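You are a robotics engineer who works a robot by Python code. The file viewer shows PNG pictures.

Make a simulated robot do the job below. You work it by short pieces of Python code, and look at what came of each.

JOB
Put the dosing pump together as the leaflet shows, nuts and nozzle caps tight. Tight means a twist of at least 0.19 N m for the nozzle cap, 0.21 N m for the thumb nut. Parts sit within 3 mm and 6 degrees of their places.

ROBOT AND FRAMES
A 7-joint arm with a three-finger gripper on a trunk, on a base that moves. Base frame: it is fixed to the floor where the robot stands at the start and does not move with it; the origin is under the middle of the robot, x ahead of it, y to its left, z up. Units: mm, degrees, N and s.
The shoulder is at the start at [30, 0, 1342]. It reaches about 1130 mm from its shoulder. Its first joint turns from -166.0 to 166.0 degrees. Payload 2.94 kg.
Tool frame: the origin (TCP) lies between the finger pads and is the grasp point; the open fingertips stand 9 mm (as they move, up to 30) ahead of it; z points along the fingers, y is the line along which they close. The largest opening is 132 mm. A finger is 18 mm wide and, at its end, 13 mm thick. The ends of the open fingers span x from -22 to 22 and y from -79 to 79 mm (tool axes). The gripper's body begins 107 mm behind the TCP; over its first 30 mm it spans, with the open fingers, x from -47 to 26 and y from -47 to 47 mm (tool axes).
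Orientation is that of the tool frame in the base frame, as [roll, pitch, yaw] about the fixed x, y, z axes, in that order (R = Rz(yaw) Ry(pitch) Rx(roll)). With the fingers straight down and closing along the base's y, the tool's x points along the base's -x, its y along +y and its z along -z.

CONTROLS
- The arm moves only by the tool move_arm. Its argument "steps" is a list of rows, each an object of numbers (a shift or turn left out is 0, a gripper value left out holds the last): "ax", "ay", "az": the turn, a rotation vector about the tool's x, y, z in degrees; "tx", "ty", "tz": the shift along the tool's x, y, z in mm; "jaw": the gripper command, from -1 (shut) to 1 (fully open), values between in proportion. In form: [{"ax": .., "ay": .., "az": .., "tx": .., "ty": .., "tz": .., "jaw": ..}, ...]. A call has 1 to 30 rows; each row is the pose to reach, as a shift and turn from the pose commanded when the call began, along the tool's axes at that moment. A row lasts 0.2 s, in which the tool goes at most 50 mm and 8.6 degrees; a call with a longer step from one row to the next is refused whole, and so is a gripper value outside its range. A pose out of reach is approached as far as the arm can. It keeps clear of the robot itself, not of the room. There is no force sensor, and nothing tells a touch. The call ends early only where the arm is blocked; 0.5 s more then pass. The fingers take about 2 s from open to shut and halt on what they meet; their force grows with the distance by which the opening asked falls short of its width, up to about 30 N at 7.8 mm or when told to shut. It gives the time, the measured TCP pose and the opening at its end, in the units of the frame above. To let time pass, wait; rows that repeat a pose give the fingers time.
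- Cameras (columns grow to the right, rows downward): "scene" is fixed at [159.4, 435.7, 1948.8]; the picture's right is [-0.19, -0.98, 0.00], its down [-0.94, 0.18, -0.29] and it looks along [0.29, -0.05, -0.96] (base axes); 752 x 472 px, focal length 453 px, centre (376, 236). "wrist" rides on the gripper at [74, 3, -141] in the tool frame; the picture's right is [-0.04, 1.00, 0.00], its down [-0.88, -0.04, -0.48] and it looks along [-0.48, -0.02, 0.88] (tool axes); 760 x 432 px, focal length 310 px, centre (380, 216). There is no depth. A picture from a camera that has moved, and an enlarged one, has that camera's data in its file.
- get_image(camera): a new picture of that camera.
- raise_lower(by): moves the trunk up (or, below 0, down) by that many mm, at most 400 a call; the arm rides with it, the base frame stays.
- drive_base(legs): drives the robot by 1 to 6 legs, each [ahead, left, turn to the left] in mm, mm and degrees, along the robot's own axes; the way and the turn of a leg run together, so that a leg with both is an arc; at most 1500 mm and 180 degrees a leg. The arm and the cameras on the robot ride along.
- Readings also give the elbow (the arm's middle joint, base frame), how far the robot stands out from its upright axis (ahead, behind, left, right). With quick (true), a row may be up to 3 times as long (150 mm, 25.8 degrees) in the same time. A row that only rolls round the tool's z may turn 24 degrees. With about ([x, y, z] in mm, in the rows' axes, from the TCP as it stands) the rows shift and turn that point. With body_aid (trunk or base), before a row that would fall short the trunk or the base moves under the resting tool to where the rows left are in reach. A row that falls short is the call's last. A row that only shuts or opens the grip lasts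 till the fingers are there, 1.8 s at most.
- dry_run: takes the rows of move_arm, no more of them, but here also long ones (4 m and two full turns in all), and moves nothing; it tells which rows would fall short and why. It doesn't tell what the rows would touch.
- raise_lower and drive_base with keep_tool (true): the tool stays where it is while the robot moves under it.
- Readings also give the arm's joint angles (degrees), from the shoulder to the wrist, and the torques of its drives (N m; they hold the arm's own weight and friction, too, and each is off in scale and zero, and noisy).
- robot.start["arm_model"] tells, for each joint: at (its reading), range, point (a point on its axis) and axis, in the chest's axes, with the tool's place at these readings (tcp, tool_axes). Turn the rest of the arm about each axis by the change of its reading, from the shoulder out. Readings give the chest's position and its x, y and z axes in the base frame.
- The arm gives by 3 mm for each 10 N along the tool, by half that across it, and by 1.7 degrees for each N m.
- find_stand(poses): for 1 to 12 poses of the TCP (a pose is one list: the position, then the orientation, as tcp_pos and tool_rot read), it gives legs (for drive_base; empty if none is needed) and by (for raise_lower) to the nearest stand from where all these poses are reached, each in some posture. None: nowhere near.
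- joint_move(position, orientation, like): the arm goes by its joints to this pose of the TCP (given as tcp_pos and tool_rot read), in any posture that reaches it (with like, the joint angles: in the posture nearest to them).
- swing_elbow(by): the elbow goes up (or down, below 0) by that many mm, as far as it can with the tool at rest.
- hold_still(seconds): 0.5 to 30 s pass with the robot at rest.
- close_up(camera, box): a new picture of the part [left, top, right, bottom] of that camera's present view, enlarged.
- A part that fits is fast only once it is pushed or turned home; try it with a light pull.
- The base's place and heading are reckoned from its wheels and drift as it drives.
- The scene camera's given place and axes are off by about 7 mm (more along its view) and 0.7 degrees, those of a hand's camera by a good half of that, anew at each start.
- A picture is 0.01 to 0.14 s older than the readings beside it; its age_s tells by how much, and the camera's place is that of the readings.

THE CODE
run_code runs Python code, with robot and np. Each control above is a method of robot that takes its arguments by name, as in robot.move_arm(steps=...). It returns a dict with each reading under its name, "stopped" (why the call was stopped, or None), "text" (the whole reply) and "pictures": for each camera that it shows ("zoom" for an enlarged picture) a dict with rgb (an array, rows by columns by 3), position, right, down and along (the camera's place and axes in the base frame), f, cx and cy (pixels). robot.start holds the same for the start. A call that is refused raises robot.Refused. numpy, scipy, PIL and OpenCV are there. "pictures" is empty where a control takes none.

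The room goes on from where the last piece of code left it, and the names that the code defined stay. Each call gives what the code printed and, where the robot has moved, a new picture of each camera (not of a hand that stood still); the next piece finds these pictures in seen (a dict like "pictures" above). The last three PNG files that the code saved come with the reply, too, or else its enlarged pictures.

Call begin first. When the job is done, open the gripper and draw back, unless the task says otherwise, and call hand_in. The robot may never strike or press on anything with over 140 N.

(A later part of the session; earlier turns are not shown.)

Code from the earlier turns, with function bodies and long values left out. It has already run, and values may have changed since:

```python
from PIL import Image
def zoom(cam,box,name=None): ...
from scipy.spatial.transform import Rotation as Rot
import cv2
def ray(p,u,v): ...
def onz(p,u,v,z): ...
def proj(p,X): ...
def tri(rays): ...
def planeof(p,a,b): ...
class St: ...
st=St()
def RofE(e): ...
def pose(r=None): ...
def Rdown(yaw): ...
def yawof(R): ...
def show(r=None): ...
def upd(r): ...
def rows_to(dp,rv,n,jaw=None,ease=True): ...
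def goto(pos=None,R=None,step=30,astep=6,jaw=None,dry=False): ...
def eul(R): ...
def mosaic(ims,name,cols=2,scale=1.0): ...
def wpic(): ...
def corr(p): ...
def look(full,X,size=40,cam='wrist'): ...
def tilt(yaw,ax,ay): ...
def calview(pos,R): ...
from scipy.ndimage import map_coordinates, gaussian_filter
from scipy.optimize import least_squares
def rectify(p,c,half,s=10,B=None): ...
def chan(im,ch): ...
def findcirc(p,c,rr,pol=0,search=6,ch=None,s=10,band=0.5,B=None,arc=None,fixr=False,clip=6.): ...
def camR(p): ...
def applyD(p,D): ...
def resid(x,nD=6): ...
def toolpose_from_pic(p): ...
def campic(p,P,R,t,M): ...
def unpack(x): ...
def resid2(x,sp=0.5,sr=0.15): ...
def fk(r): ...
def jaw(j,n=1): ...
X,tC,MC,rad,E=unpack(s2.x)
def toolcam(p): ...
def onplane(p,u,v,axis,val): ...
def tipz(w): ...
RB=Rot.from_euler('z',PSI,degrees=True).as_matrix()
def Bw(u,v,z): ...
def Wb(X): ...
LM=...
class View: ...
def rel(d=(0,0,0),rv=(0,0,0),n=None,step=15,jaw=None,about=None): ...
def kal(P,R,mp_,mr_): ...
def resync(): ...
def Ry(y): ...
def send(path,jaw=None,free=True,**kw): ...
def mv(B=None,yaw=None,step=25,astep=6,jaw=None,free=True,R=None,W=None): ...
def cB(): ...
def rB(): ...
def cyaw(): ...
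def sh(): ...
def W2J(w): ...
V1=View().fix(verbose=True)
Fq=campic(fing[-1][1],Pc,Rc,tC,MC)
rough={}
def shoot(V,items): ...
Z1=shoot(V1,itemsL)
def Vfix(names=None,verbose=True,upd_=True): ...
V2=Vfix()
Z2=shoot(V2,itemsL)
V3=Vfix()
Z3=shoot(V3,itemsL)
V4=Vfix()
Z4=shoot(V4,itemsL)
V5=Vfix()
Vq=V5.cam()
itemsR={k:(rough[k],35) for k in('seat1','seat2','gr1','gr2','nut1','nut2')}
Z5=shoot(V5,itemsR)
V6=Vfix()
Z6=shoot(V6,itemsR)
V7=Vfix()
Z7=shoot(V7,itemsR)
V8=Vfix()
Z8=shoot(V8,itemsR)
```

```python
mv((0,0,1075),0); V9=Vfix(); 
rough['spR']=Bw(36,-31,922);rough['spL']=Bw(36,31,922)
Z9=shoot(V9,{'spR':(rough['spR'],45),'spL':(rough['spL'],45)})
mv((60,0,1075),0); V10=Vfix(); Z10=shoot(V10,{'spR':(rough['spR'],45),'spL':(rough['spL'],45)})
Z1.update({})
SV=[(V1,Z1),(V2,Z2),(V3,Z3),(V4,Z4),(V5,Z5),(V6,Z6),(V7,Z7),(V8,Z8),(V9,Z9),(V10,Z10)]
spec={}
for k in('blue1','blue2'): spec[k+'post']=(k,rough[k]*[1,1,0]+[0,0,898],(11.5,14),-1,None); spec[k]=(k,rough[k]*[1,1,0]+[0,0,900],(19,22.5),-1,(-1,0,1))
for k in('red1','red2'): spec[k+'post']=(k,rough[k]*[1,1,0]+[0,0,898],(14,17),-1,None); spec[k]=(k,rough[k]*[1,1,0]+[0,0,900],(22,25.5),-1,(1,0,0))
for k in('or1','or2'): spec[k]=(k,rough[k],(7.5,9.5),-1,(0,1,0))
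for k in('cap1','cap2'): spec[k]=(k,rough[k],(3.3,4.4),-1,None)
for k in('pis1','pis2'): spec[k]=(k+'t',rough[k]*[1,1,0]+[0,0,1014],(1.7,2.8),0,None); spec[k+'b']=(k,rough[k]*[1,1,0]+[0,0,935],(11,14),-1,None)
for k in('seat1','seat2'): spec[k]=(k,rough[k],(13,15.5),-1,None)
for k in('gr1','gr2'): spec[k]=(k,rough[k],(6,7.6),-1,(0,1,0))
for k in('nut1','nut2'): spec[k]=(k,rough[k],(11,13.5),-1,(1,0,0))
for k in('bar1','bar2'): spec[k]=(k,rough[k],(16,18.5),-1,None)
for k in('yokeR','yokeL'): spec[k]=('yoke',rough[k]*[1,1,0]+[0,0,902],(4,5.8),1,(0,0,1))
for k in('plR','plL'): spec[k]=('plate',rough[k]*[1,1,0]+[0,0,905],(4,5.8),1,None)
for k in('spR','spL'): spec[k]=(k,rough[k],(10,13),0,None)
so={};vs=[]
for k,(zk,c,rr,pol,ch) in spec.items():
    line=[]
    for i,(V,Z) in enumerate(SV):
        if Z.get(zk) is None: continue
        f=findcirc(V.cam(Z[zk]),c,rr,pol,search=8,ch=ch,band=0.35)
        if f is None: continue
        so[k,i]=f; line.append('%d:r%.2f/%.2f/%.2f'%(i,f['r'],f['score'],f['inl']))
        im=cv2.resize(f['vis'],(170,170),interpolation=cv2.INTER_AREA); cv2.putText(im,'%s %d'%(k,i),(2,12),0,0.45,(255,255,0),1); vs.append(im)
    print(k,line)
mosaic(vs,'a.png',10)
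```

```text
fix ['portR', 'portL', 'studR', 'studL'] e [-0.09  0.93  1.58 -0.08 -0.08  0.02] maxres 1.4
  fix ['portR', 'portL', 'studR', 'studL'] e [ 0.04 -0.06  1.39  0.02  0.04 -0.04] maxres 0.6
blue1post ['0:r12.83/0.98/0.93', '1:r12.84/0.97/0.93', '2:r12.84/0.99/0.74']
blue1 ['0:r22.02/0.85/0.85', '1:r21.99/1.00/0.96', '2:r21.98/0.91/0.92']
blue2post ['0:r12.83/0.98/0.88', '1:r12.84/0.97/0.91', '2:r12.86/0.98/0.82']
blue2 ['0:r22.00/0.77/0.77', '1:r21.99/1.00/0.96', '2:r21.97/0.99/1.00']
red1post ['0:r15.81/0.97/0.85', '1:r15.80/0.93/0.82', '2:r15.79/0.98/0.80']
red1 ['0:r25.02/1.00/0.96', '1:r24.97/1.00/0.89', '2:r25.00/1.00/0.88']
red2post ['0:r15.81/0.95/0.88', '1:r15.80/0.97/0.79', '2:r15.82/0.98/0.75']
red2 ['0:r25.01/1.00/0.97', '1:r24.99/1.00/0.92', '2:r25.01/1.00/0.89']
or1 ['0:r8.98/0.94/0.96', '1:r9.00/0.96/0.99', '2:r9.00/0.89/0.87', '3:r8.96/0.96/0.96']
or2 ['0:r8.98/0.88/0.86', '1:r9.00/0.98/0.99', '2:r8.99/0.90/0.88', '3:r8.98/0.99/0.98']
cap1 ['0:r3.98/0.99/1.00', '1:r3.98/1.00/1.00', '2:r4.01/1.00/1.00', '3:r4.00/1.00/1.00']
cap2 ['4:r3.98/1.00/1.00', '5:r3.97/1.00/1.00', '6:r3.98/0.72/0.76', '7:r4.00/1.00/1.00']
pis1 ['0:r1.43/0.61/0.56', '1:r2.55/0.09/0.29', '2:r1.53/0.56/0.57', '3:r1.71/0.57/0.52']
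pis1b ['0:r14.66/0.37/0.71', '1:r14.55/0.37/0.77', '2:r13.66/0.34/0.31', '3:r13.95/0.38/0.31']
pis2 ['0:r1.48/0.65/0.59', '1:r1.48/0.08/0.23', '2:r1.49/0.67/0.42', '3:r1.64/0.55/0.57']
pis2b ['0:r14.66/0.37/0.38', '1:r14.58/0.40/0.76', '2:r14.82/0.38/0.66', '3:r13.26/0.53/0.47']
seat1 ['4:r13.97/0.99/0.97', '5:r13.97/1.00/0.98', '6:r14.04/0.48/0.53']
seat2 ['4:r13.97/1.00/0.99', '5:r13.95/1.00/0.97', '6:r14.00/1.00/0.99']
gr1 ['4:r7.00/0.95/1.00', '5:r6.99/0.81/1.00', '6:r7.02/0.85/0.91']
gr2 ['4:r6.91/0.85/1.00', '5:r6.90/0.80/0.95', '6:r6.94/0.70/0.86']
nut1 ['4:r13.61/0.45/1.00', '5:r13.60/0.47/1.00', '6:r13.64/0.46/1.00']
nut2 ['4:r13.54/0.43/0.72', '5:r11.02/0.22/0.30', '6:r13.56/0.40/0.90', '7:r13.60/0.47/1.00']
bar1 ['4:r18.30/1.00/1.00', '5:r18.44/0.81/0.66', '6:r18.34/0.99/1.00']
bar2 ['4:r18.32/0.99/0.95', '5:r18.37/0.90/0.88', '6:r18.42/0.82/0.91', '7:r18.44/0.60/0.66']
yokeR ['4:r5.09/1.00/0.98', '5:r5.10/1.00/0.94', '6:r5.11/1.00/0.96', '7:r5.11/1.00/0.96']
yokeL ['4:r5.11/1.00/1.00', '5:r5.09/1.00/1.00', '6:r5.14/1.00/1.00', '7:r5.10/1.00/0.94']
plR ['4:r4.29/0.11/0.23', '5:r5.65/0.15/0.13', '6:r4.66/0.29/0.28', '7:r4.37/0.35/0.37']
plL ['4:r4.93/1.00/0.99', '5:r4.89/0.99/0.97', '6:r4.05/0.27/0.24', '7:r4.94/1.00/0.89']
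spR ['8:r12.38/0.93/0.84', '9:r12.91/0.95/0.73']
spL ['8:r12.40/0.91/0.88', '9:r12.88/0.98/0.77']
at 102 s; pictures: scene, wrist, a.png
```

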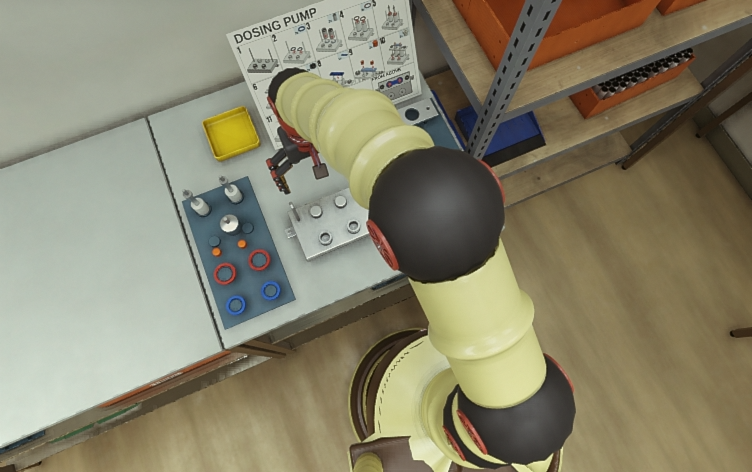

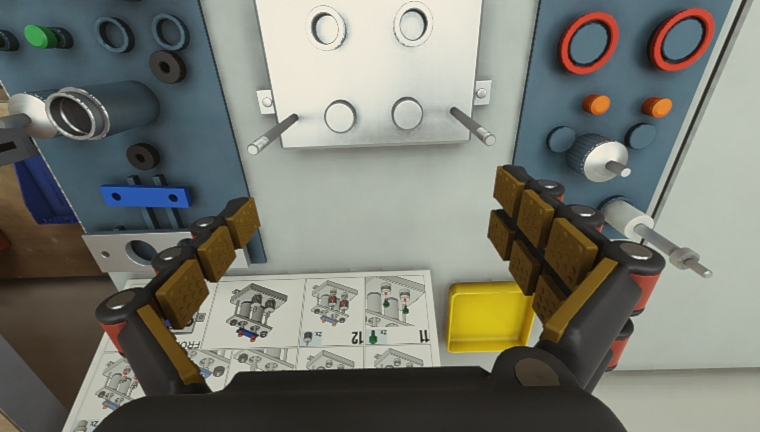

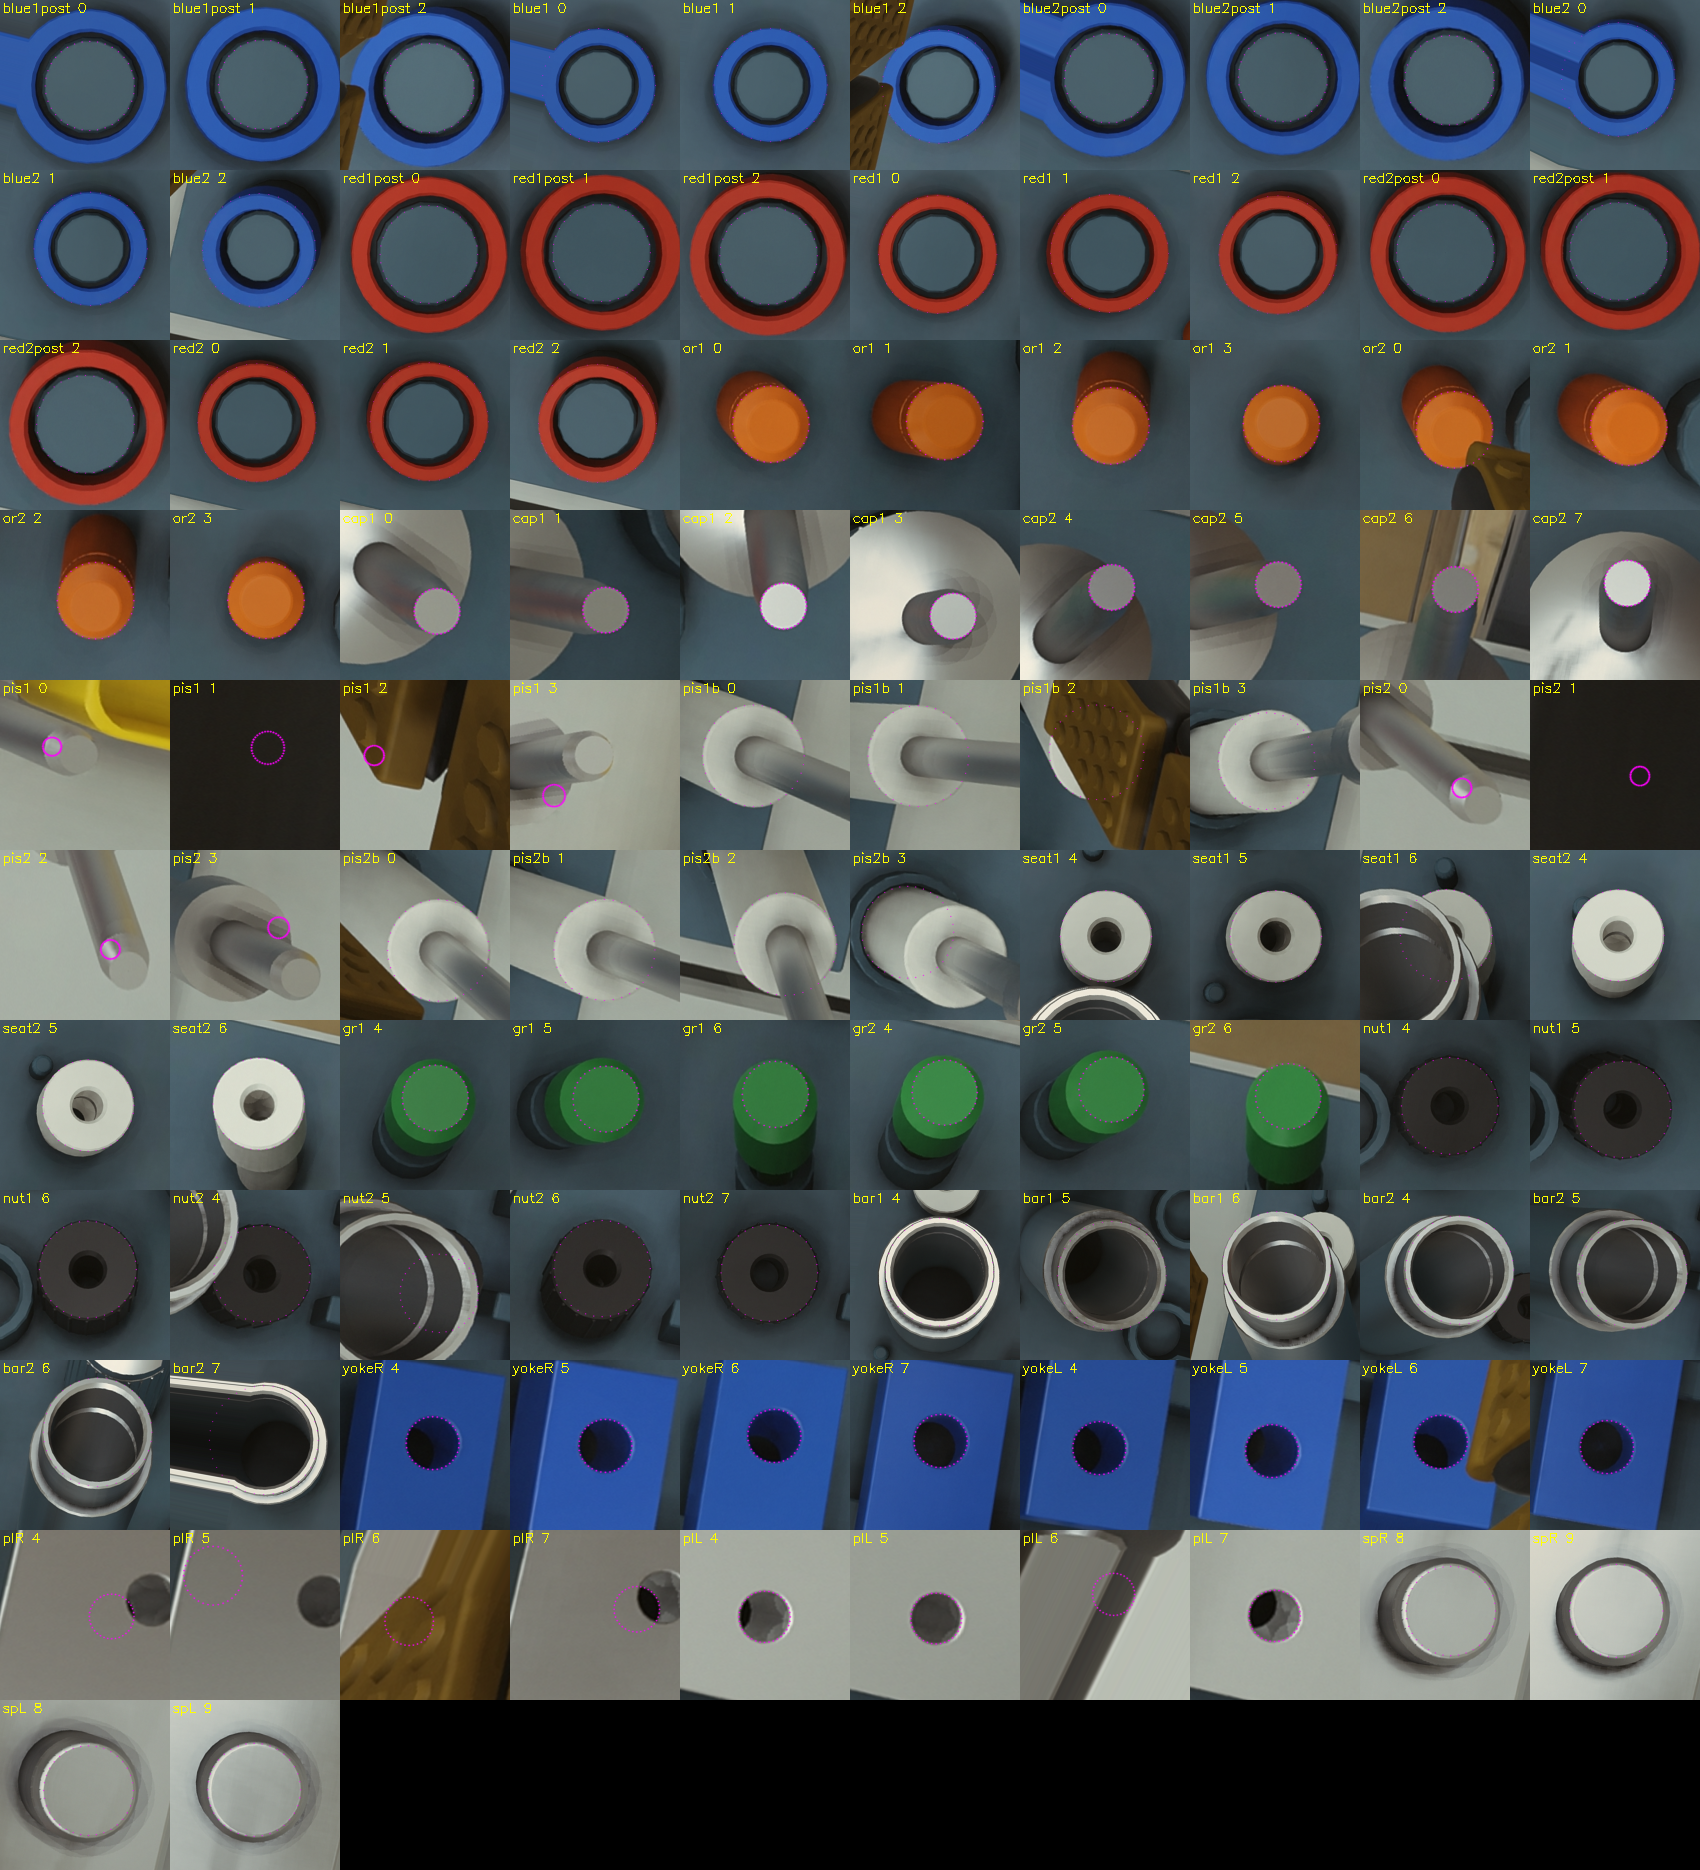

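```python
for i in (4,5,7):
    V,Z=SV[i]; so['plR',i]=findcirc(V.cam(Z['plate']),rough['plR']*[1,1,0]+[11,0,905],(4.7,5.1),1,search=6,band=0.35)
for k in('pis1','pis2'):
    for i in range(4):
        V,Z=SV[i]
        so[k+'b',i]=findcirc(V.cam(Z[k]),rough[k]*[1,1,0]+[0,0,935],(14.3,15),-1,search=8,band=0.35,clip=3)
        so[k,i]=findcirc(V.cam(Z[k+'t']),rough[k]*[1,1,0]+[0,0,1014],(2.8,3.1),0,search=7,band=0.3,clip=1.5)
for kk,f in so.items():
    if kk[0][:2] in('pi','pl') and f: print(kk,Wb(f['c']),'r%.2f/%.2f/%.2f'%(f['r'],f['score'],f['inl']))
def BA(views,ob,fixed,sg=0.08):
    """views: list of View; ob: list (name,i,f); fixed: dict name->LM"""
    names=sorted({k for k,i,f in ob if k not in fixed}); n=len(names)
    x0=np.r_[np.concatenate([np.r_[np.mean([f['c'] for k,i,f in ob if k==nm],0),np.mean([f['r'] for k,i,f in ob if k==nm])] for nm in names]),np.zeros(6*len(views))]
    def F(x):
        E=x[4*n:].reshape(-1,6); out=[]
        Ps=[(V.P0+e[:3],Rot.from_rotvec(e[3:],degrees=True).as_matrix()@V.R0) for V,e in zip(views,E)]
        for k,i,f in ob:
            if k in fixed: c,r,s=fixed[k]['c'],fixed[k]['r'],fixed[k].get('s',0.04)
            else: j=names.index(k); c,r,s=x[4*j:4*j+3],x[4*j+3],sg
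            q=campic(f['p'],*Ps[i],tC,MC); d=(c-q['position'])@q['along']; d0=(f['c']-f['p']['position'])@f['p']['along']
            out+=list((proj(q,c)-f['uv'])*d/q['f']/s)+[(f['r']*d/d0-r)/s]
        return np.r_[out,(E[:,:3]/0.8).ravel(),(E[:,3:]/0.14).ravel()]
    s=least_squares(F,x0,loss='soft_l1',f_scale=2); C=np.linalg.pinv(s.jac.T@s.jac); sd=np.sqrt(np.diag(C)); r=F(s.x)
    for V,e in zip(views,s.x[4*n:].reshape(-1,6)): V.e=e; V.P=V.P0+e[:3]; V.R=Rot.from_rotvec(e[3:],degrees=True).as_matrix()@V.R0
    out={}
    for j,nm in enumerate(names):
        rs=[round(float(np.abs(r[3*m:3*m+3]).max()),1) for m,o in enumerate(ob) if o[0]==nm]
        out[nm]=dict(c=s.x[4*j:4*j+3],r=s.x[4*j+3]); print('%-10s'%nm,Wb(out[nm]['c']),'r %.2f'%out[nm]['r'],'sd',sd[4*j:4*j+3],rs)
    return out
views=[V for V,Z in SV]
ob=[(k,i,f) for (k,i),f in so.items() if f and f['inl']>0.72 and f['score']>0.36 and (k,i) not in[('spR',9),('spL',9)]]
for i,V in enumerate(views): ob+=[(k,i,o) for k,(L,o) in zip(V.used,V.obs)]
PT=BA(views,ob,LM)
for V in views: print(V.e)
```

```text
('pis1', 0) [ 163.18  199.86 1014.  ] r2.97/0.93/0.96
('pis1', 1) [ 165.97  198.37 1014.  ] r2.73/0.30/0.25
('pis1', 2) [ 162.07  202.9  1014.  ] r3.01/0.64/0.33
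('pis1', 3) [ 164.04  199.76 1014.  ] r2.99/0.96/0.85
('pis1b', 0) [160.65 199.39 935.  ] r14.65/0.86/0.71
('pis1b', 1) [159.25 199.8  935.  ] r14.55/0.83/0.76
('pis1b', 2) [162.07 197.54 935.  ] r14.57/0.32/0.32
('pis1b', 3) [162.81 200.49 935.  ] r14.79/0.86/0.83
('pis2', 0) [ 163.12  284.54 1014.  ] r2.97/0.95/0.91
('pis2', 1) [ 157.92  272.27 1014.  ] r2.86/0.26/0.15
('pis2', 2) [ 163.75  283.69 1014.  ] r2.98/0.95/0.89
('pis2', 3) [ 164.35  284.66 1014.  ] r3.02/0.95/0.84
('pis2b', 0) [160.57 283.2  935.  ] r14.62/0.84/0.64
('pis2b', 1) [159.52 283.34 935.  ] r14.58/0.83/0.75
('pis2b', 2) [162.24 281.03 935.  ] r14.84/0.82/0.68
('pis2b', 3) [163.05 284.5  935.  ] r14.80/0.87/0.83
('plR', 4) [ 192.59 -342.97  905.  ] r4.96/0.99/0.92
('plR', 5) [ 192.92 -342.84  905.  ] r4.91/0.99/1.00
('plR', 6) [ 178.02 -335.54  905.  ] r4.66/0.29/0.28
('plR', 7) [ 192.75 -343.63  905.  ] r4.96/0.93/0.69
('plL', 4) [ 192.64 -186.74  905.  ] r4.93/1.00/0.99
('plL', 5) [ 193.01 -186.5   905.  ] r4.89/0.99/0.97
('plL', 6) [ 193.38 -191.34  905.  ] r4.05/0.27/0.24
('plL', 7) [ 192.61 -186.91  905.  ] r4.94/1.00/0.89
bar1       [ -87.42 -211.4   967.37] r 18.07 sd [0.11 0.12 0.26] [0.1, 0.1]
bar2       [  18.99 -243.35  967.33] r 18.06 sd [0.11 0.11 0.21] [0.1, 0.1, 0.0]
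blue1      [-95.93 199.87 900.87] r 21.94 sd [0.14 0.11 0.25] [0.2, 0.2, 0.2]
blue1post  [-95.91 199.88 899.56] r 12.78 sd [0.14 0.11 0.25] [0.1, 0.1, 0.0]
blue2      [-95.91 284.81 900.85] r 21.94 sd [0.19 0.18 0.31] [0.1, 0.2, 0.1]
blue2post  [-95.89 284.78 899.54] r 12.79 sd [0.19 0.18 0.31] [0.2, 0.2, 0.2]
cap1       [ 90.27 231.94 952.36] r 4.02 sd [0.16 0.18 0.21] [0.2, 0.1, 0.2, 0.1]
cap2       [  23.89 -320.83  952.24] r 4.01 sd [0.13 0.17 0.23] [0.1, 0.1, 0.2, 0.2]
gr1        [ -40.9  -290.79  915.33] r 6.98 sd [0.12 0.16 0.27] [0.1, 0.1, 0.1]
gr2        [ -40.88 -343.75  915.3 ] r 6.98 sd [0.15 0.21 0.32] [0.1, 0.1, 0.2]
nut1       [ -12.61 -194.75  902.3 ] r 13.45 sd [0.09 0.1  0.22] [0.1, 0.2, 0.1]
nut2       [  73.16 -253.41  902.1 ] r 13.44 sd [0.14 0.17 0.33] [0.3, 0.3]
or1        [ 38.06 224.2  902.41] r 8.94 sd [0.16 0.16 0.22] [0.3, 0.3, 0.2, 0.5]
or2        [ 43.19 286.25 902.36] r 8.96 sd [0.19 0.21 0.26] [0.5, 0.3, 0.2, 0.3]
pis1       [ 163.81  199.85 1013.38] r 2.98 sd [0.28 0.19 0.34] [0.1, 0.1]
pis1b      [164.16 199.74 930.41] r 14.89 sd [0.34 0.2  0.47] [1.1, 1.1]
pis2       [ 163.92  284.76 1013.25] r 3.00 sd [0.21 0.27 0.29] [0.3, 0.1, 0.3]
pis2b      [164.16 284.79 930.45] r 14.91 sd [0.33 0.28 0.48] [0.9, 0.9]
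plL        [ 191.83 -186.72  906.07] r 4.90 sd [0.35 0.17 0.44] [0.2, 0.4, 0.2]
plR        [ 191.93 -342.61  905.9 ] r 4.93 sd [0.5  0.25 0.53] [0.3, 0.3]
red1       [-15.99 199.84 900.94] r 24.93 sd [0.13 0.12 0.23] [0.2, 0.1, 0.1]
red1post   [-15.97 199.85 899.48] r 15.73 sd [0.14 0.12 0.23] [0.1, 0.1, 0.2]
red2       [-15.25 284.57 900.93] r 24.94 sd [0.19 0.19 0.28] [0.1, 0.1, 0.1]
red2post   [-15.98 284.75 899.53] r 15.74 sd [0.19 0.19 0.28] [0.2, 0.2, 0.2]
seat1      [ -94.56 -258.56  908.9 ] r 13.98 sd [0.12 0.14 0.41] [0.1, 0.1]
seat2      [ -92.27 -329.06  908.82] r 13.98 sd [0.13 0.21 0.33] [0.1, 0.1, 0.2]
spL        [ 39.56  32.77 916.08] r 12.64 sd [0.09 0.11 0.03] [0.0]
spR        [ 40.31 -33.47 914.19] r 12.70 sd [0.08 0.11 0.03] [0.0]
yokeL      [ 120.11 -232.75  904.14] r 5.07 sd [0.17 0.14 0.26] [0.1, 0.2, 0.3, 0.2]
yokeR      [ 115.78 -296.53  904.09] r 5.06 sd [0.2  0.18 0.3 ] [0.2, 0.0, 0.1, 0.2]
[ 0.04  0.66  1.02 -0.13 -0.01 -0.02]
[-1.13 -0.11  0.44 -0.08 -0.03  0.06]
[ 0.58 -0.26  0.43  0.01  0.06  0.09]
[ 0.26 -0.23 -0.17 -0.21  0.06  0.15]
[-0.36 -0.99  0.72  0.2   0.04  0.  ]
[ 0.   -0.2   0.34  0.02  0.02  0.01]
[ 1.25  0.44 -0.01  0.07  0.06 -0.08]
[-0.6   0.81 -0.04  0.08  0.05 -0.01]
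[-0.09  0.93  1.59 -0.08 -0.08  0.01]
[ 0.04 -0.06  1.39  0.02  0.04 -0.04]
at 102 s; pictures: none, as the robot has not moved
```

```python
from scipy.ndimage import maximum_filter
def profile(pics,xy,rr,zz,clip=3.,dr=0.1,dz=0.2,top=14,half=None):
    rs=np.arange(rr[0],rr[1],dr); zs=np.arange(zz[0],zz[1],dz); acc=np.zeros((len(zs),len(rs)))
    for p in pics:
        f=gaussian_filter(p['rgb'].astype(np.float32),(0.9,0.9,0)); gy,gx=np.gradient(f,axis=(0,1))
        a0=np.arctan2(p['position'][1]-xy[1],p['position'][0]-xy[0])
        th=a0+np.radians(np.arange(-180,180,5.) if half is None else np.linspace(half[0],half[1],40))
        e=np.stack([np.cos(th),np.sin(th),0*th],-1)
        for j,z in enumerate(zs):
            X=np.r_[xy[:2],z]+rs[:,None,None]*e[None]; uv=proj(p,X)-0.5; tg=proj(p,X+0.1*np.cross([0,0,1.],e)[None])-0.5-uv; tg/=np.linalg.norm(tg,axis=-1,keepdims=True)
            u=uv[...,0].astype(np.float32);v=uv[...,1].astype(np.float32)
            GX=cv2.remap(gx,u,v,cv2.INTER_LINEAR);GY=cv2.remap(gy,u,v,cv2.INTER_LINEAR)
            gn=np.abs(GX*tg[...,1:2]-GY*tg[...,0:1]).max(-1); gt=np.abs(GX*tg[...,0:1]+GY*tg[...,1:2]).max(-1)
            acc[j]+=np.log1p(np.maximum(gn-3*gt,0)/clip*3).mean(1)
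    acc/=len(pics); m=(acc==maximum_filter(acc,(7,9))); js,is_=np.nonzero(m); o=np.argsort(-acc[js,is_])[:top]
    return sorted([(round(float(zs[js[k]]),1),round(float(rs[is_[k]]),1),round(float(acc[js[k],is_[k]]),2)) for k in o],reverse=True)
def pics_of(k,idx=None): return [V.cam(Z[k]) for i,(V,Z) in enumerate(SV) if Z.get(k) is not None and (idx is None or i in idx)]
for k,c,rr,zz,idx in [('blue1','blue1',(11,25),(884,903),None),('red1','red1',(14,27),(884,903),None),('or1','or1',(5,11),(882,905),[0,1,2]),('cap1','cap1',(3,24),(882,955),[0,1,2]),('pis2','pis2',(2,21),(882,1016),None),('pis2t','pis2',(2,11),(985,1016),[0,2,3]),
    ('seat2','seat2',(3,16),(882,911),None),('gr1','gr1',(2.5,11),(882,917),None),('nut1','nut1',(3,16),(882,905),None),('bar2','bar2',(13,24),(882,970),[4,5,6]),('bar1','bar1',(13,24),(882,970),None),('yoke','yokeL',(4,7),(885,906),None),('plate','plL',(4,7),(885,908),[4,5,7])]:
    print(k,profile(pics_of(k,idx),PT[c]['c'],rr,zz,top=11))
for k,v_ in(('spR',-32),('spL',32)):
    for vv in (32.,): print(k,profile(pics_of(k),Bw(36,np.sign(v_)*vv,0),(10,17),(905,930),top=8))
print('port',profile([V.cam(o['p']) for V in (V1,V5,V9) for k,(L,o) in zip(V.used,V.obs) if k=='portL'],LM['portL']['c'],(9,19),(905,935)))
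print('stud',profile([V.cam(o['p']) for V in (V1,V5,V9) for k,(L,o) in zip(V.used,V.obs) if k=='studL'],LM['studL']['c'],(2,6),(990,1027),top=8))
```

```text
blue1 [(901.6, 16.5, 2.2), (900.8, 21.9, 2.71), (900.4, 15.5, 3.27), (899.6, 12.8, 2.37), (898.4, 13.6, 1.63), (896.4, 13.4, 1.61), (895.2, 23.0, 0.9), (891.4, 21.5, 0.97), (889.4, 14.9, 1.18), (887.4, 14.6, 1.13), (886.6, 21.1, 0.77)]
red1 [(901.6, 20.1, 2.07), (900.8, 24.9, 3.05), (900.4, 19.1, 3.18), (899.4, 15.8, 2.31), (897.8, 18.8, 2.03), (897.8, 16.4, 1.88), (893.8, 22.2, 0.95), (891.6, 23.6, 1.13), (890.8, 21.4, 0.97), (889.2, 20.9, 0.9), (888.0, 22.4, 1.0)]
or1 [(904.6, 5.8, 0.99), (902.4, 9.0, 3.2), (895.6, 5.3, 0.42), (893.6, 6.1, 0.49), (892.0, 6.7, 0.18), (889.4, 5.8, 0.14), (887.6, 5.1, 0.11), (887.0, 9.0, 1.14), (885.4, 5.0, 0.13), (882.2, 10.6, 0.1)]
cap1 [(952.4, 4.0, 3.17), (948.4, 5.0, 0.45), (930.4, 4.9, 1.78), (925.6, 23.9, 0.41), (923.2, 21.0, 3.05), (916.2, 17.9, 0.76), (912.6, 16.0, 0.67), (908.0, 13.1, 0.48), (906.0, 12.3, 0.45), (904.6, 9.4, 0.47), (903.8, 9.9, 0.44)]
pis2 [(1013.2, 2.9, 1.03), (1011.8, 4.0, 1.04), (992.2, 9.9, 1.43), (992.2, 3.9, 1.33), (984.4, 10.0, 0.94), (931.4, 6.0, 1.57), (930.8, 14.9, 2.21), (895.0, 14.8, 1.05), (894.2, 16.7, 1.07), (893.8, 19.7, 1.11), (892.8, 15.2, 1.05)]
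pis2t [(1013.2, 2.9, 1.44), (1011.8, 4.0, 1.39), (1010.4, 2.6, 0.41), (994.8, 7.5, 0.41), (994.8, 3.9, 0.53), (993.8, 4.1, 0.52), (992.2, 9.9, 1.53), (992.2, 4.0, 1.11), (990.4, 5.8, 0.35), (989.6, 2.7, 0.4), (985.0, 10.2, 0.73)]
seat2 [(909.4, 5.8, 2.16), (908.8, 14.0, 3.44), (908.2, 4.8, 3.15), (906.4, 3.1, 0.62), (905.4, 15.3, 1.08), (904.4, 3.6, 0.91), (901.2, 4.8, 0.76), (900.8, 14.0, 1.47), (899.6, 4.7, 0.68), (898.6, 5.0, 0.7), (887.0, 10.0, 0.94)]
gr1 [(915.4, 7.0, 1.97), (913.2, 9.0, 2.32), (909.2, 10.5, 0.56), (907.6, 10.0, 0.6), (904.0, 8.9, 0.86), (901.4, 10.1, 0.3), (897.8, 9.5, 0.53), (897.4, 6.6, 0.37), (895.6, 8.9, 0.84), (892.4, 10.8, 0.3), (887.0, 9.0, 0.95)]
nut1 [(902.4, 5.4, 1.92), (902.2, 13.4, 1.69), (900.4, 4.7, 1.23), (899.2, 14.6, 0.69), (897.8, 15.9, 0.43), (896.8, 14.7, 0.51), (896.4, 15.9, 0.49), (895.4, 15.7, 0.47), (893.2, 15.7, 0.42), (893.0, 14.6, 0.43), (892.2, 15.8, 0.43)]
bar2 [(968.8, 17.2, 2.15), (967.4, 16.5, 2.79), (966.6, 18.5, 2.96), (965.8, 15.7, 2.9), (963.8, 16.9, 1.81), (959.6, 14.2, 1.4), (959.0, 20.7, 1.4), (957.8, 15.3, 1.46), (955.6, 21.4, 2.07), (951.6, 18.0, 1.28), (950.6, 18.7, 1.36)]
bar1 [(969.8, 18.2, 1.59), (967.4, 18.1, 2.91), (967.4, 16.5, 3.04), (966.2, 15.5, 2.6), (964.0, 16.0, 1.69), (963.4, 19.7, 1.36), (962.4, 20.0, 1.37), (957.0, 18.5, 1.46), (956.6, 21.0, 2.2), (955.4, 15.4, 1.35), (955.2, 21.2, 2.07)]
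yoke [(904.0, 5.1, 3.21), (899.6, 4.3, 0.7), (898.2, 4.2, 0.8), (897.4, 6.6, 0.28), (896.6, 4.9, 0.79), (892.4, 5.8, 0.23), (890.0, 6.7, 0.26), (889.6, 4.0, 0.15), (888.0, 5.0, 0.16), (887.6, 6.9, 0.2), (886.0, 6.3, 0.22)]
plate [(906.0, 4.9, 3.29), (897.8, 4.0, 0.59), (893.6, 4.3, 0.07), (890.4, 4.8, 0.02), (888.4, 6.0, 0.01), (888.4, 4.0, 0.08), (886.4, 4.6, 0.07), (885.0, 6.9, 0.15), (885.0, 5.6, 0.16)]
spR [(928.4, 13.4, 1.61), (925.6, 12.2, 2.16), (924.8, 13.1, 2.48), (923.6, 12.8, 2.57), (922.4, 14.9, 2.15), (919.2, 15.6, 1.4), (917.4, 16.0, 1.4), (915.4, 16.6, 1.3)]
spL [(925.6, 12.2, 2.13), (924.8, 13.1, 2.41), (923.4, 12.9, 2.39), (922.2, 15.0, 1.56), (918.6, 13.8, 0.79), (917.4, 15.8, 1.24), (916.8, 14.2, 0.74), (911.2, 15.1, 1.63)]
port [(932.4, 11.5, 3.47), (932.2, 15.3, 3.16), (931.2, 10.6, 2.76), (931.0, 16.1, 2.02), (930.2, 16.1, 2.01), (927.8, 15.9, 1.31), (925.2, 16.3, 1.11), (925.2, 14.5, 1.07), (924.8, 16.8, 1.08), (922.8, 16.2, 1.1), (916.6, 9.6, 1.12), (914.6, 9.4, 1.04), (912.4, 10.3, 1.01), (911.2, 15.8, 1.24)]
stud [(1024.4, 2.9, 2.27), (1023.2, 4.0, 1.61), (1015.4, 3.9, 0.56), (1013.4, 2.2, 0.58), (1013.0, 4.0, 0.6), (1011.8, 4.0, 0.57), (1006.8, 4.0, 0.57), (1002.8, 3.9, 1.21)]
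at 102 s; pictures: none, as the robot has not moved
```

```python
for k,(zk,c,rr,pol,ch) in spec.items():
    if k in PT and k[:2] not in('sp',) and not k.endswith('b'): LM[k]=dict(c=PT[k]['c'],r=PT[k]['r'],pol=pol,ch=ch,s=0.08,band=0.35)
BASE=['portR','portL','studR','studL']
def basis(ax):
    ax=ax/np.linalg.norm(ax); e1=np.cross([0,1.,0],ax); e1/=np.linalg.norm(e1); return np.stack([e1,np.cross(ax,e1),ax],1)
def fitpart(pics,model,c0,ax0=(0,0,1),bands=(1.0,0.5,0.3),sz=3.,st_=3.,thr=1.0,name=None,sxy=5.):
    """model: list of dict(r,dz,pol,ch,arc) ; arc in deg about the direction toward the camera. returns centre, axis"""
    c0=np.array(c0,float); ax0=np.array(ax0,float); B0=basis(ax0); x=np.zeros(5)
    def geo(x):
        B=Rot.from_rotvec(B0@np.r_[x[3],x[4],0],degrees=True).as_matrix()@B0; return c0+B0@x[:3],B
    G={}
    for band in bands:
        c,B=geo(x); data=[]
        for ip,p in enumerate(pics):
            w=B0.T@(p['position']-c); a0=np.arctan2(w[1],w[0])
            for m in model:
                key=(ip,str(m.get('ch')))
                if key not in G: G[key]=gaussian_filter(chan(p['rgb'],m.get('ch')),1.0)
                th=np.concatenate([a0+np.radians(np.arange(a,b,3.)) for a,b in m.get('arc',[(-180,180)])])
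                e=np.stack([np.cos(th),np.sin(th),0*th],-1); L=e*m['r']+[0,0,m['dz']]
                Xw=c+L@B.T; uv=proj(p,Xw); tg=proj(p,Xw+0.1*np.cross([0,0,1.],e)@B.T)-uv; tg/=np.linalg.norm(tg,axis=1,keepdims=True)
                nr=np.stack([tg[:,1],-tg[:,0]],1); nr*=np.sign(((proj(p,Xw+0.1*e@B.T)-uv)*nr).sum(1))[:,None]
                ppm=p['f']/((c-p['position'])@p['along']); d=np.arange(-band*ppm-1,band*ppm+1.01,0.25)
                S=uv[:,None]+d[None,:,None]*nr[:,None]-0.5
                I=map_coordinates(G[key],[S[...,1],S[...,0]],order=1,mode='nearest'); g=np.gradient(I,0.25,axis=1); g=gaussian_filter(g,(0,1.5))
                g=g*m['pol'] if m.get('pol') else np.abs(g)
                i=g.argmax(1); ok=(i>2)&(i<len(d)-3)&(g[np.arange(len(th)),i]>thr)&(uv[:,0]>3)&(uv[:,0]<757)&(uv[:,1]>3)&(uv[:,1]<429)
                data.append((p,L[ok],(uv+d[i][:,None]*nr)[ok],nr[ok],ppm,len(th)))
        def F(x):
            c,B=geo(x); return np.concatenate([((proj(p,c+L@B.T)-q)*nr).sum(1)/ppm/0.06 for p,L,q,nr,ppm,_ in data if len(L)])
        def F2(x):
            r=F(x); return np.r_[np.sign(r)*np.sqrt(np.log1p(r*r/sc**2))*sc*0.35,x[:2]/sxy,x[2]/sz,x[3:]/st_]
        sc=max(1,band*3); s=least_squares(F2,x+1e-4); x=s.x
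    c,B=geo(x); inl=[round(float((np.abs(((proj(p,c+L@B.T)-q)*nr).sum(1)/ppm)<0.12).sum()/n),2) if len(L) else 0 for p,L,q,nr,ppm,n in data]
    sd=np.sqrt(np.diag(np.linalg.inv(s.jac.T@s.jac)))
    vis=[overlay(p,[(c+B[:,2]*m['dz'],m['r'],B) for m in model]) for p in pics]
    return dict(c=c,ax=B[:,2],inl=inl,sd=sd,vis=vis)
def overlay(p,circs,col=(255,0,255),im=None):
    im=p['rgb'].copy() if im is None else im
    for cc in circs:
        c,r=cc[:2]; B=cc[2] if len(cc)>2 else np.eye(3); th=np.radians(np.arange(0,360,8))
        for u,v in proj(p,c+r*(np.cos(th)[:,None]*B[:,0]+np.sin(th)[:,None]*B[:,1]))-0.5:
            if abs(u)<5000 and abs(v)<5000: cv2.circle(im,(int(u*16),int(v*16)),16,col,-1,cv2.LINE_AA,4)
    return im
def grip(w,n=1):
    j=W2J(w); st.jaw=j
    r=upd(robot.move_arm(steps=[{'jaw':j}]*n)); return r
mv((-20,100,1090),45); grip(58); mv((-96,200,1080),90); mv((-96,200,960))
V=Vfix(['blue1post','red1post','blue2post','red2post','or1']); print(V.txt()); sh()
p=V.z(LM['blue1']['c'],70); mosaic([p],'a.png',1)
```

```text
miss red2post (np.float64(15.84), np.float64(0.18), np.float64(0.22))
  fix ['blue1post', 'red1post', 'blue2post', 'or1'] e [ 0.08 -0.21 -0.02 -0.03  0.11 -0.08] maxres 0.5
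B [-96.39 202.08 959.38] yaw 90.21 tilt [-0.15 -0.14]
cmd [-96.17 201.53 959.41] 90.2 read-cmd [ 0.42 -0.35 -0.31] rot [-0.08 -0.01  0.12] w 58.2 J7 -55.5 tq [-1.15, -30.61, -19.31, -11.7, -0.18, 0.12, -0.2]
at 109 s; pictures: scene, wrist, a.png
```

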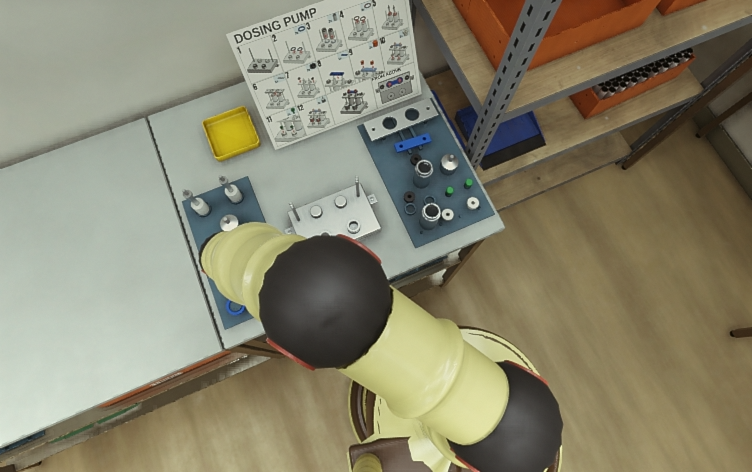

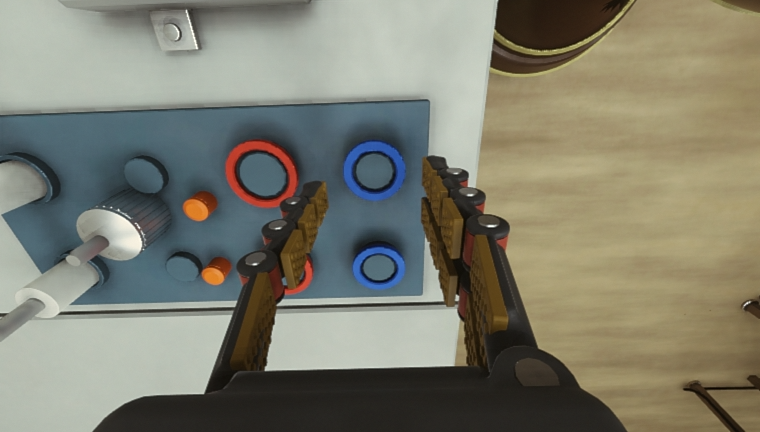

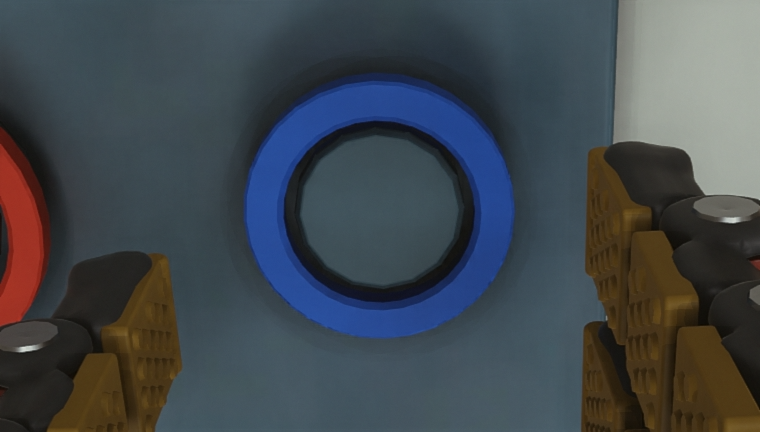

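```python
def sideline(p,c,r,zs,da=0):
    a0=np.arctan2(p['position'][1]-c[1],p['position'][0]-c[0])+np.radians(da)
    X=np.array([[c[0]+r*np.cos(a0),c[1]+r*np.sin(a0),z] for z in zs]); uv=proj(p,X)-0.5
    return [(round(float(z),1),tuple(int(map_coordinates(p['rgb'][...,k].astype(float),[[v],[u]],order=1)[0]) for k in range(3))) for z,(u,v) in zip(zs,uv)]
p2=V.z(LM['blue2']['c'],50,reuse=False); p3=V.z(LM['red1']['c'],56,reuse=False)
print(sideline(p2,LM['blue2']['c'],22,np.arange(902,885,-0.5)))
print(sideline(p3,LM['red1']['c'],25,np.arange(902,885,-0.5)))
br=lambda p:(255*(p['rgb']/255.)**0.55).astype(np.uint8)
mosaic([br(p2),br(p3)],'a.png',2)
```

```text
[(902.0, (27, 54, 120)), (901.5, (30, 53, 115)), (901.0, (24, 38, 84)), (900.5, (17, 23, 50)), (900.0, (18, 24, 49)), (899.5, (18, 23, 48)), (899.0, (18, 22, 48)), (898.5, (18, 23, 47)), (898.0, (18, 23, 47)), (897.5, (18, 23, 47)), (897.0, (18, 23, 46)), (896.5, (18, 24, 46)), (896.0, (18, 21, 31)), (895.5, (17, 18, 18)), (895.0, (18, 17, 16)), (894.5, (18, 18, 17)), (894.0, (17, 16, 15)), (893.5, (17, 16, 14)), (893.0, (16, 16, 13)), (892.5, (15, 14, 12)), (892.0, (16, 14, 12)), (891.5, (15, 15, 12)), (891.0, (18, 19, 17)), (890.5, (19, 20, 18)), (890.0, (21, 21, 19)), (889.5, (21, 22, 20)), (889.0, (21, 23, 21)), (888.5, (23, 25, 25)), (888.0, (23, 27, 28)), (887.5, (26, 30, 32)), (887.0, (28, 33, 34)), (886.5, (31, 36, 38)), (886.0, (30, 36, 38)), (885.5, (31, 38, 42))]
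[(902.0, (137, 40, 28)), (901.5, (131, 44, 31)), (901.0, (89, 22, 12)), (900.5, (75, 22, 15)), (900.0, (75, 22, 16)), (899.5, (74, 22, 15)), (899.0, (74, 22, 16)), (898.5, (72, 22, 15)), (898.0, (71, 22, 14)), (897.5, (71, 22, 15)), (897.0, (71, 23, 15)), (896.5, (63, 24, 19)), (896.0, (35, 19, 17)), (895.5, (22, 20, 19)), (895.0, (18, 19, 18)), (894.5, (17, 18, 16)), (894.0, (20, 21, 20)), (893.5, (20, 21, 20)), (893.0, (21, 23, 23)), (892.5, (22, 23, 23)), (892.0, (23, 23, 24)), (891.5, (23, 26, 25)), (891.0, (24, 27, 27)), (890.5, (25, 28, 29)), (890.0, (28, 31, 32)), (889.5, (30, 32, 34)), (889.0, (32, 34, 36)), (888.5, (34, 37, 39)), (888.0, (36, 38, 41)), (887.5, (37, 40, 43)), (887.0, (38, 42, 45)), (886.5, (39, 43, 46)), (886.0, (41, 44, 47)), (885.5, (41, 44, 47))]
at 109 s; pictures: a.png
```

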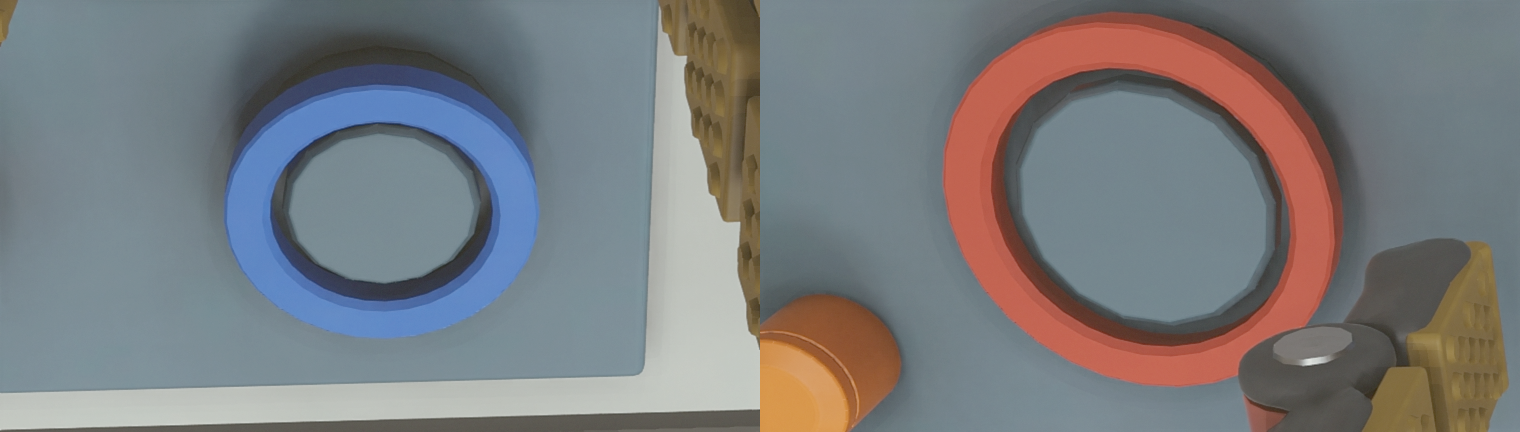

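```python
MOD={'blue':[dict(r=21.94,dz=-0.75,pol=-1,ch=(-1,0,1)),dict(r=15.5,dz=-1.2,pol=1,ch=(-1,0,1),arc=[(-70,70)])],
     'red':[dict(r=24.93,dz=-0.7,pol=-1,ch=(1,0,0)),dict(r=19.1,dz=-1.2,pol=1,ch=(1,0,0),arc=[(-70,70)])]}
def inhand(V,kind,c,size=None,**kw):
    m=MOD[kind]; size=size or 2.3*max(x['r'] for x in m)+6
    zc=np.mean([x['dz'] for x in m]); size+=0.5*np.ptp([x['dz'] for x in m])
    p=V.z(np.array(c)+[0,0,zc],size); f=fitpart([p],m,c,bands=kw.pop('bands',(2,1,0.5,0.3)),**kw)
    f['t']=V.R.T@(f['c']-V.P); f['ta']=V.R.T@f['ax']
    print(kind,'B',Wb(f['c']),'tilt',np.degrees(RB.T@f['ax'])[:2],'| tool',f['t'],'tilt',np.degrees(f['ta'])[:2],'inl',f['inl'],'sd',f['sd'])
    return f
c=Wb(LM['blue1']['c'])
f=inhand(V,'blue',Bw(c[0],c[1],901.6))
mv((c[0],c[1],935),90,step=12); V=Vfix(['red1post','blue2post','or1','blue1post']); print(V.txt())
mv((c[0],c[1],923.7),90,step=8); V=Vfix(['red1post','blue2post','or1','blue1post']); print(V.txt()); sh()
f=inhand(V,'blue',Bw(c[0],c[1],901.6)); mosaic(f['vis']+[V.z(f['c'],90,False)],'a.png')
```

```text
blue B [-95.91 199.97 901.41] tilt [ 0.22 -0.08] | tool [ 1.96 -0.62 57.97] tilt [ 0.22 -0.07] inl [0.97, 1.0] sd [0.03 0.1  0.3  0.36 0.36]
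  fix ['red1post', 'blue2post', 'or1', 'blue1post'] e [-0.74 -0.83  1.54  0.01  0.09 -0.07] maxres 0.5
B [-94.71 199.   933.64] yaw 89.71 tilt [-0.04  0.38]
  fix ['red1post', 'blue2post', 'or1', 'blue1post'] e [ 0.73 -0.88  0.42  0.03  0.07 -0.01] maxres 0.5
B [-95.58 199.33 925.31] yaw 89.73 tilt [0.01 0.37]
cmd [-95.67 199.78 924.23] 89.9 read-cmd [1.35 0.46 0.77] rot [ 0.19 -0.09 -0.18] w 58.2 J7 -56.1 tq [-0.57, -31.95, -20.3, -11.74, -0.21, 0.07, -0.27]
blue B [-95.88 200.12 901.11] tilt [ 0.12 -0.35] | tool [-0.63  0.31 24.2 ] tilt [-0.02 -0.13] inl [0.96, 1.0] sd [0.03 0.11 0.28 0.31 0.29]
at 111 s; pictures: scene, wrist, a.png
```

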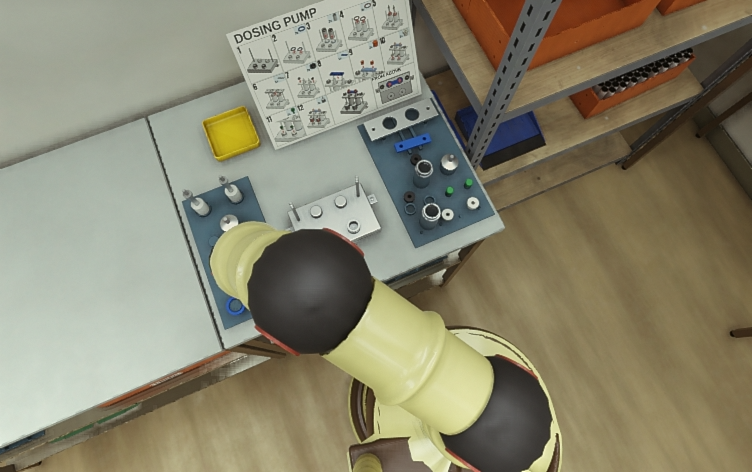

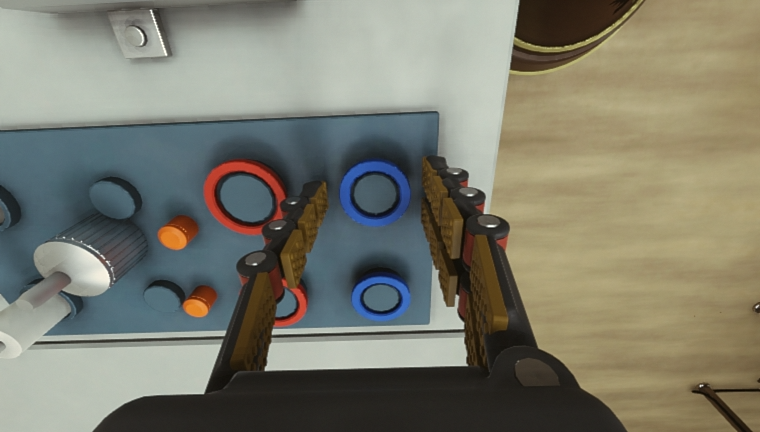

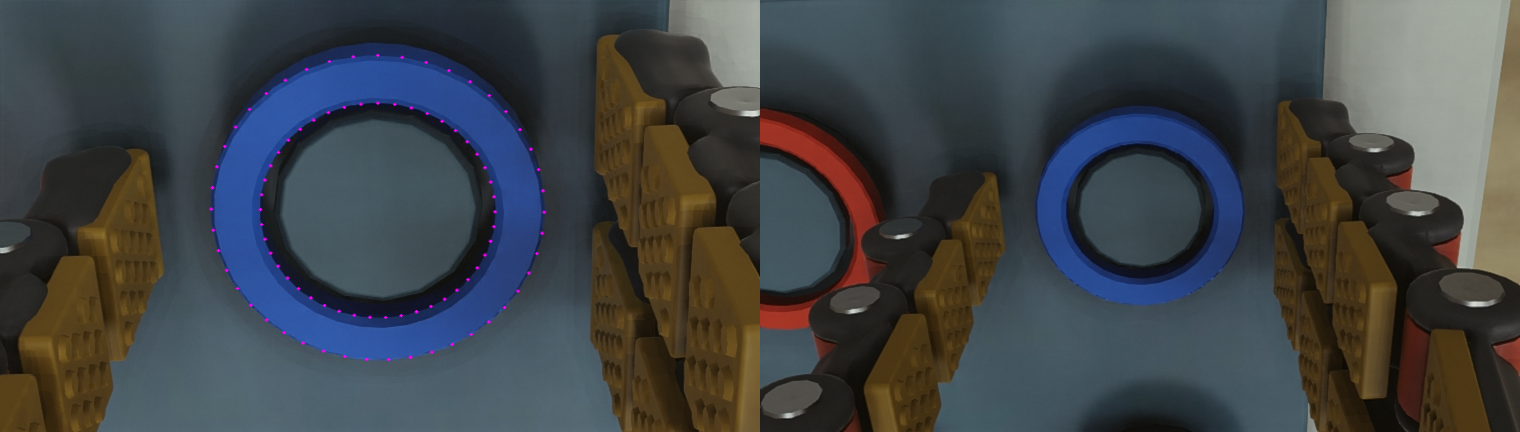

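```python
mv((c[0],c[1],923.2)); r=grip(38.5); r=upd(robot.hold_still(seconds=0.5)); sh()
V=Vfix(['red1post','blue2post','or1','blue1post'],upd_=False); print(V.txt()); f1=inhand(V,'blue',Bw(c[0],c[1],901.6))
mv((c[0],c[1],950),step=5); sh()
V=Vfix(['red1post','blue2post','or1','cap1']); print(V.txt()); f2=inhand(V,'blue',V.P+V.R@f1['t'])
mosaic(f1['vis']+f2['vis'],'a.png')
```

```text
cmd [-95.91 199.95 923.29] 89.9 read-cmd [0.41 0.96 1.11] rot [ 0.08 -0.19  0.13] w 43.0 J7 -55.4 tq [-0.96, -30.16, -18.79, -10.95, -0.06, 0.07, -0.2]
  fix ['red1post', 'blue2post', 'or1', 'blue1post'] e [-0.21 -1.2   0.94 -0.01  0.01  0.02] maxres 0.6
B [-96.51 200.11 925.04] yaw 90.04 tilt [0.23 0.12]
blue B [-96.66 199.9  901.43] tilt [ 0.79 -0.05] | tool [ 0.26  0.24 23.6 ] tilt [-0.07 -1.01] inl [0.78, 1.0] sd [0.03 0.14 0.36 0.37 0.31]
cmd [-96.04 199.98 950.13] 89.9 read-cmd [-0.74  0.72  0.87] rot [ 0.08 -0.18  0.22] w 43.0 J7 -55.5 tq [-0.45, -29.92, -20.22, -12.36, -0.12, 0.14, -0.32]
  fix ['red1post', 'blue2post', 'or1', 'cap1'] e [ 0.18 -1.22  0.22 -0.01  0.07 -0.07] maxres 0.4
B [-97.4  199.91 951.33] yaw 90.06 tilt [0.18 0.14]
blue B [-97.55 199.89 927.26] tilt [ 0.83 -0.45] | tool [ 0.08  0.23 24.07] tilt [ 0.3  -1.01] inl [0.72, 1.0] sd [0.04 0.17 0.42 0.43 0.35]
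at 115 s; pictures: scene, wrist, a.png
```

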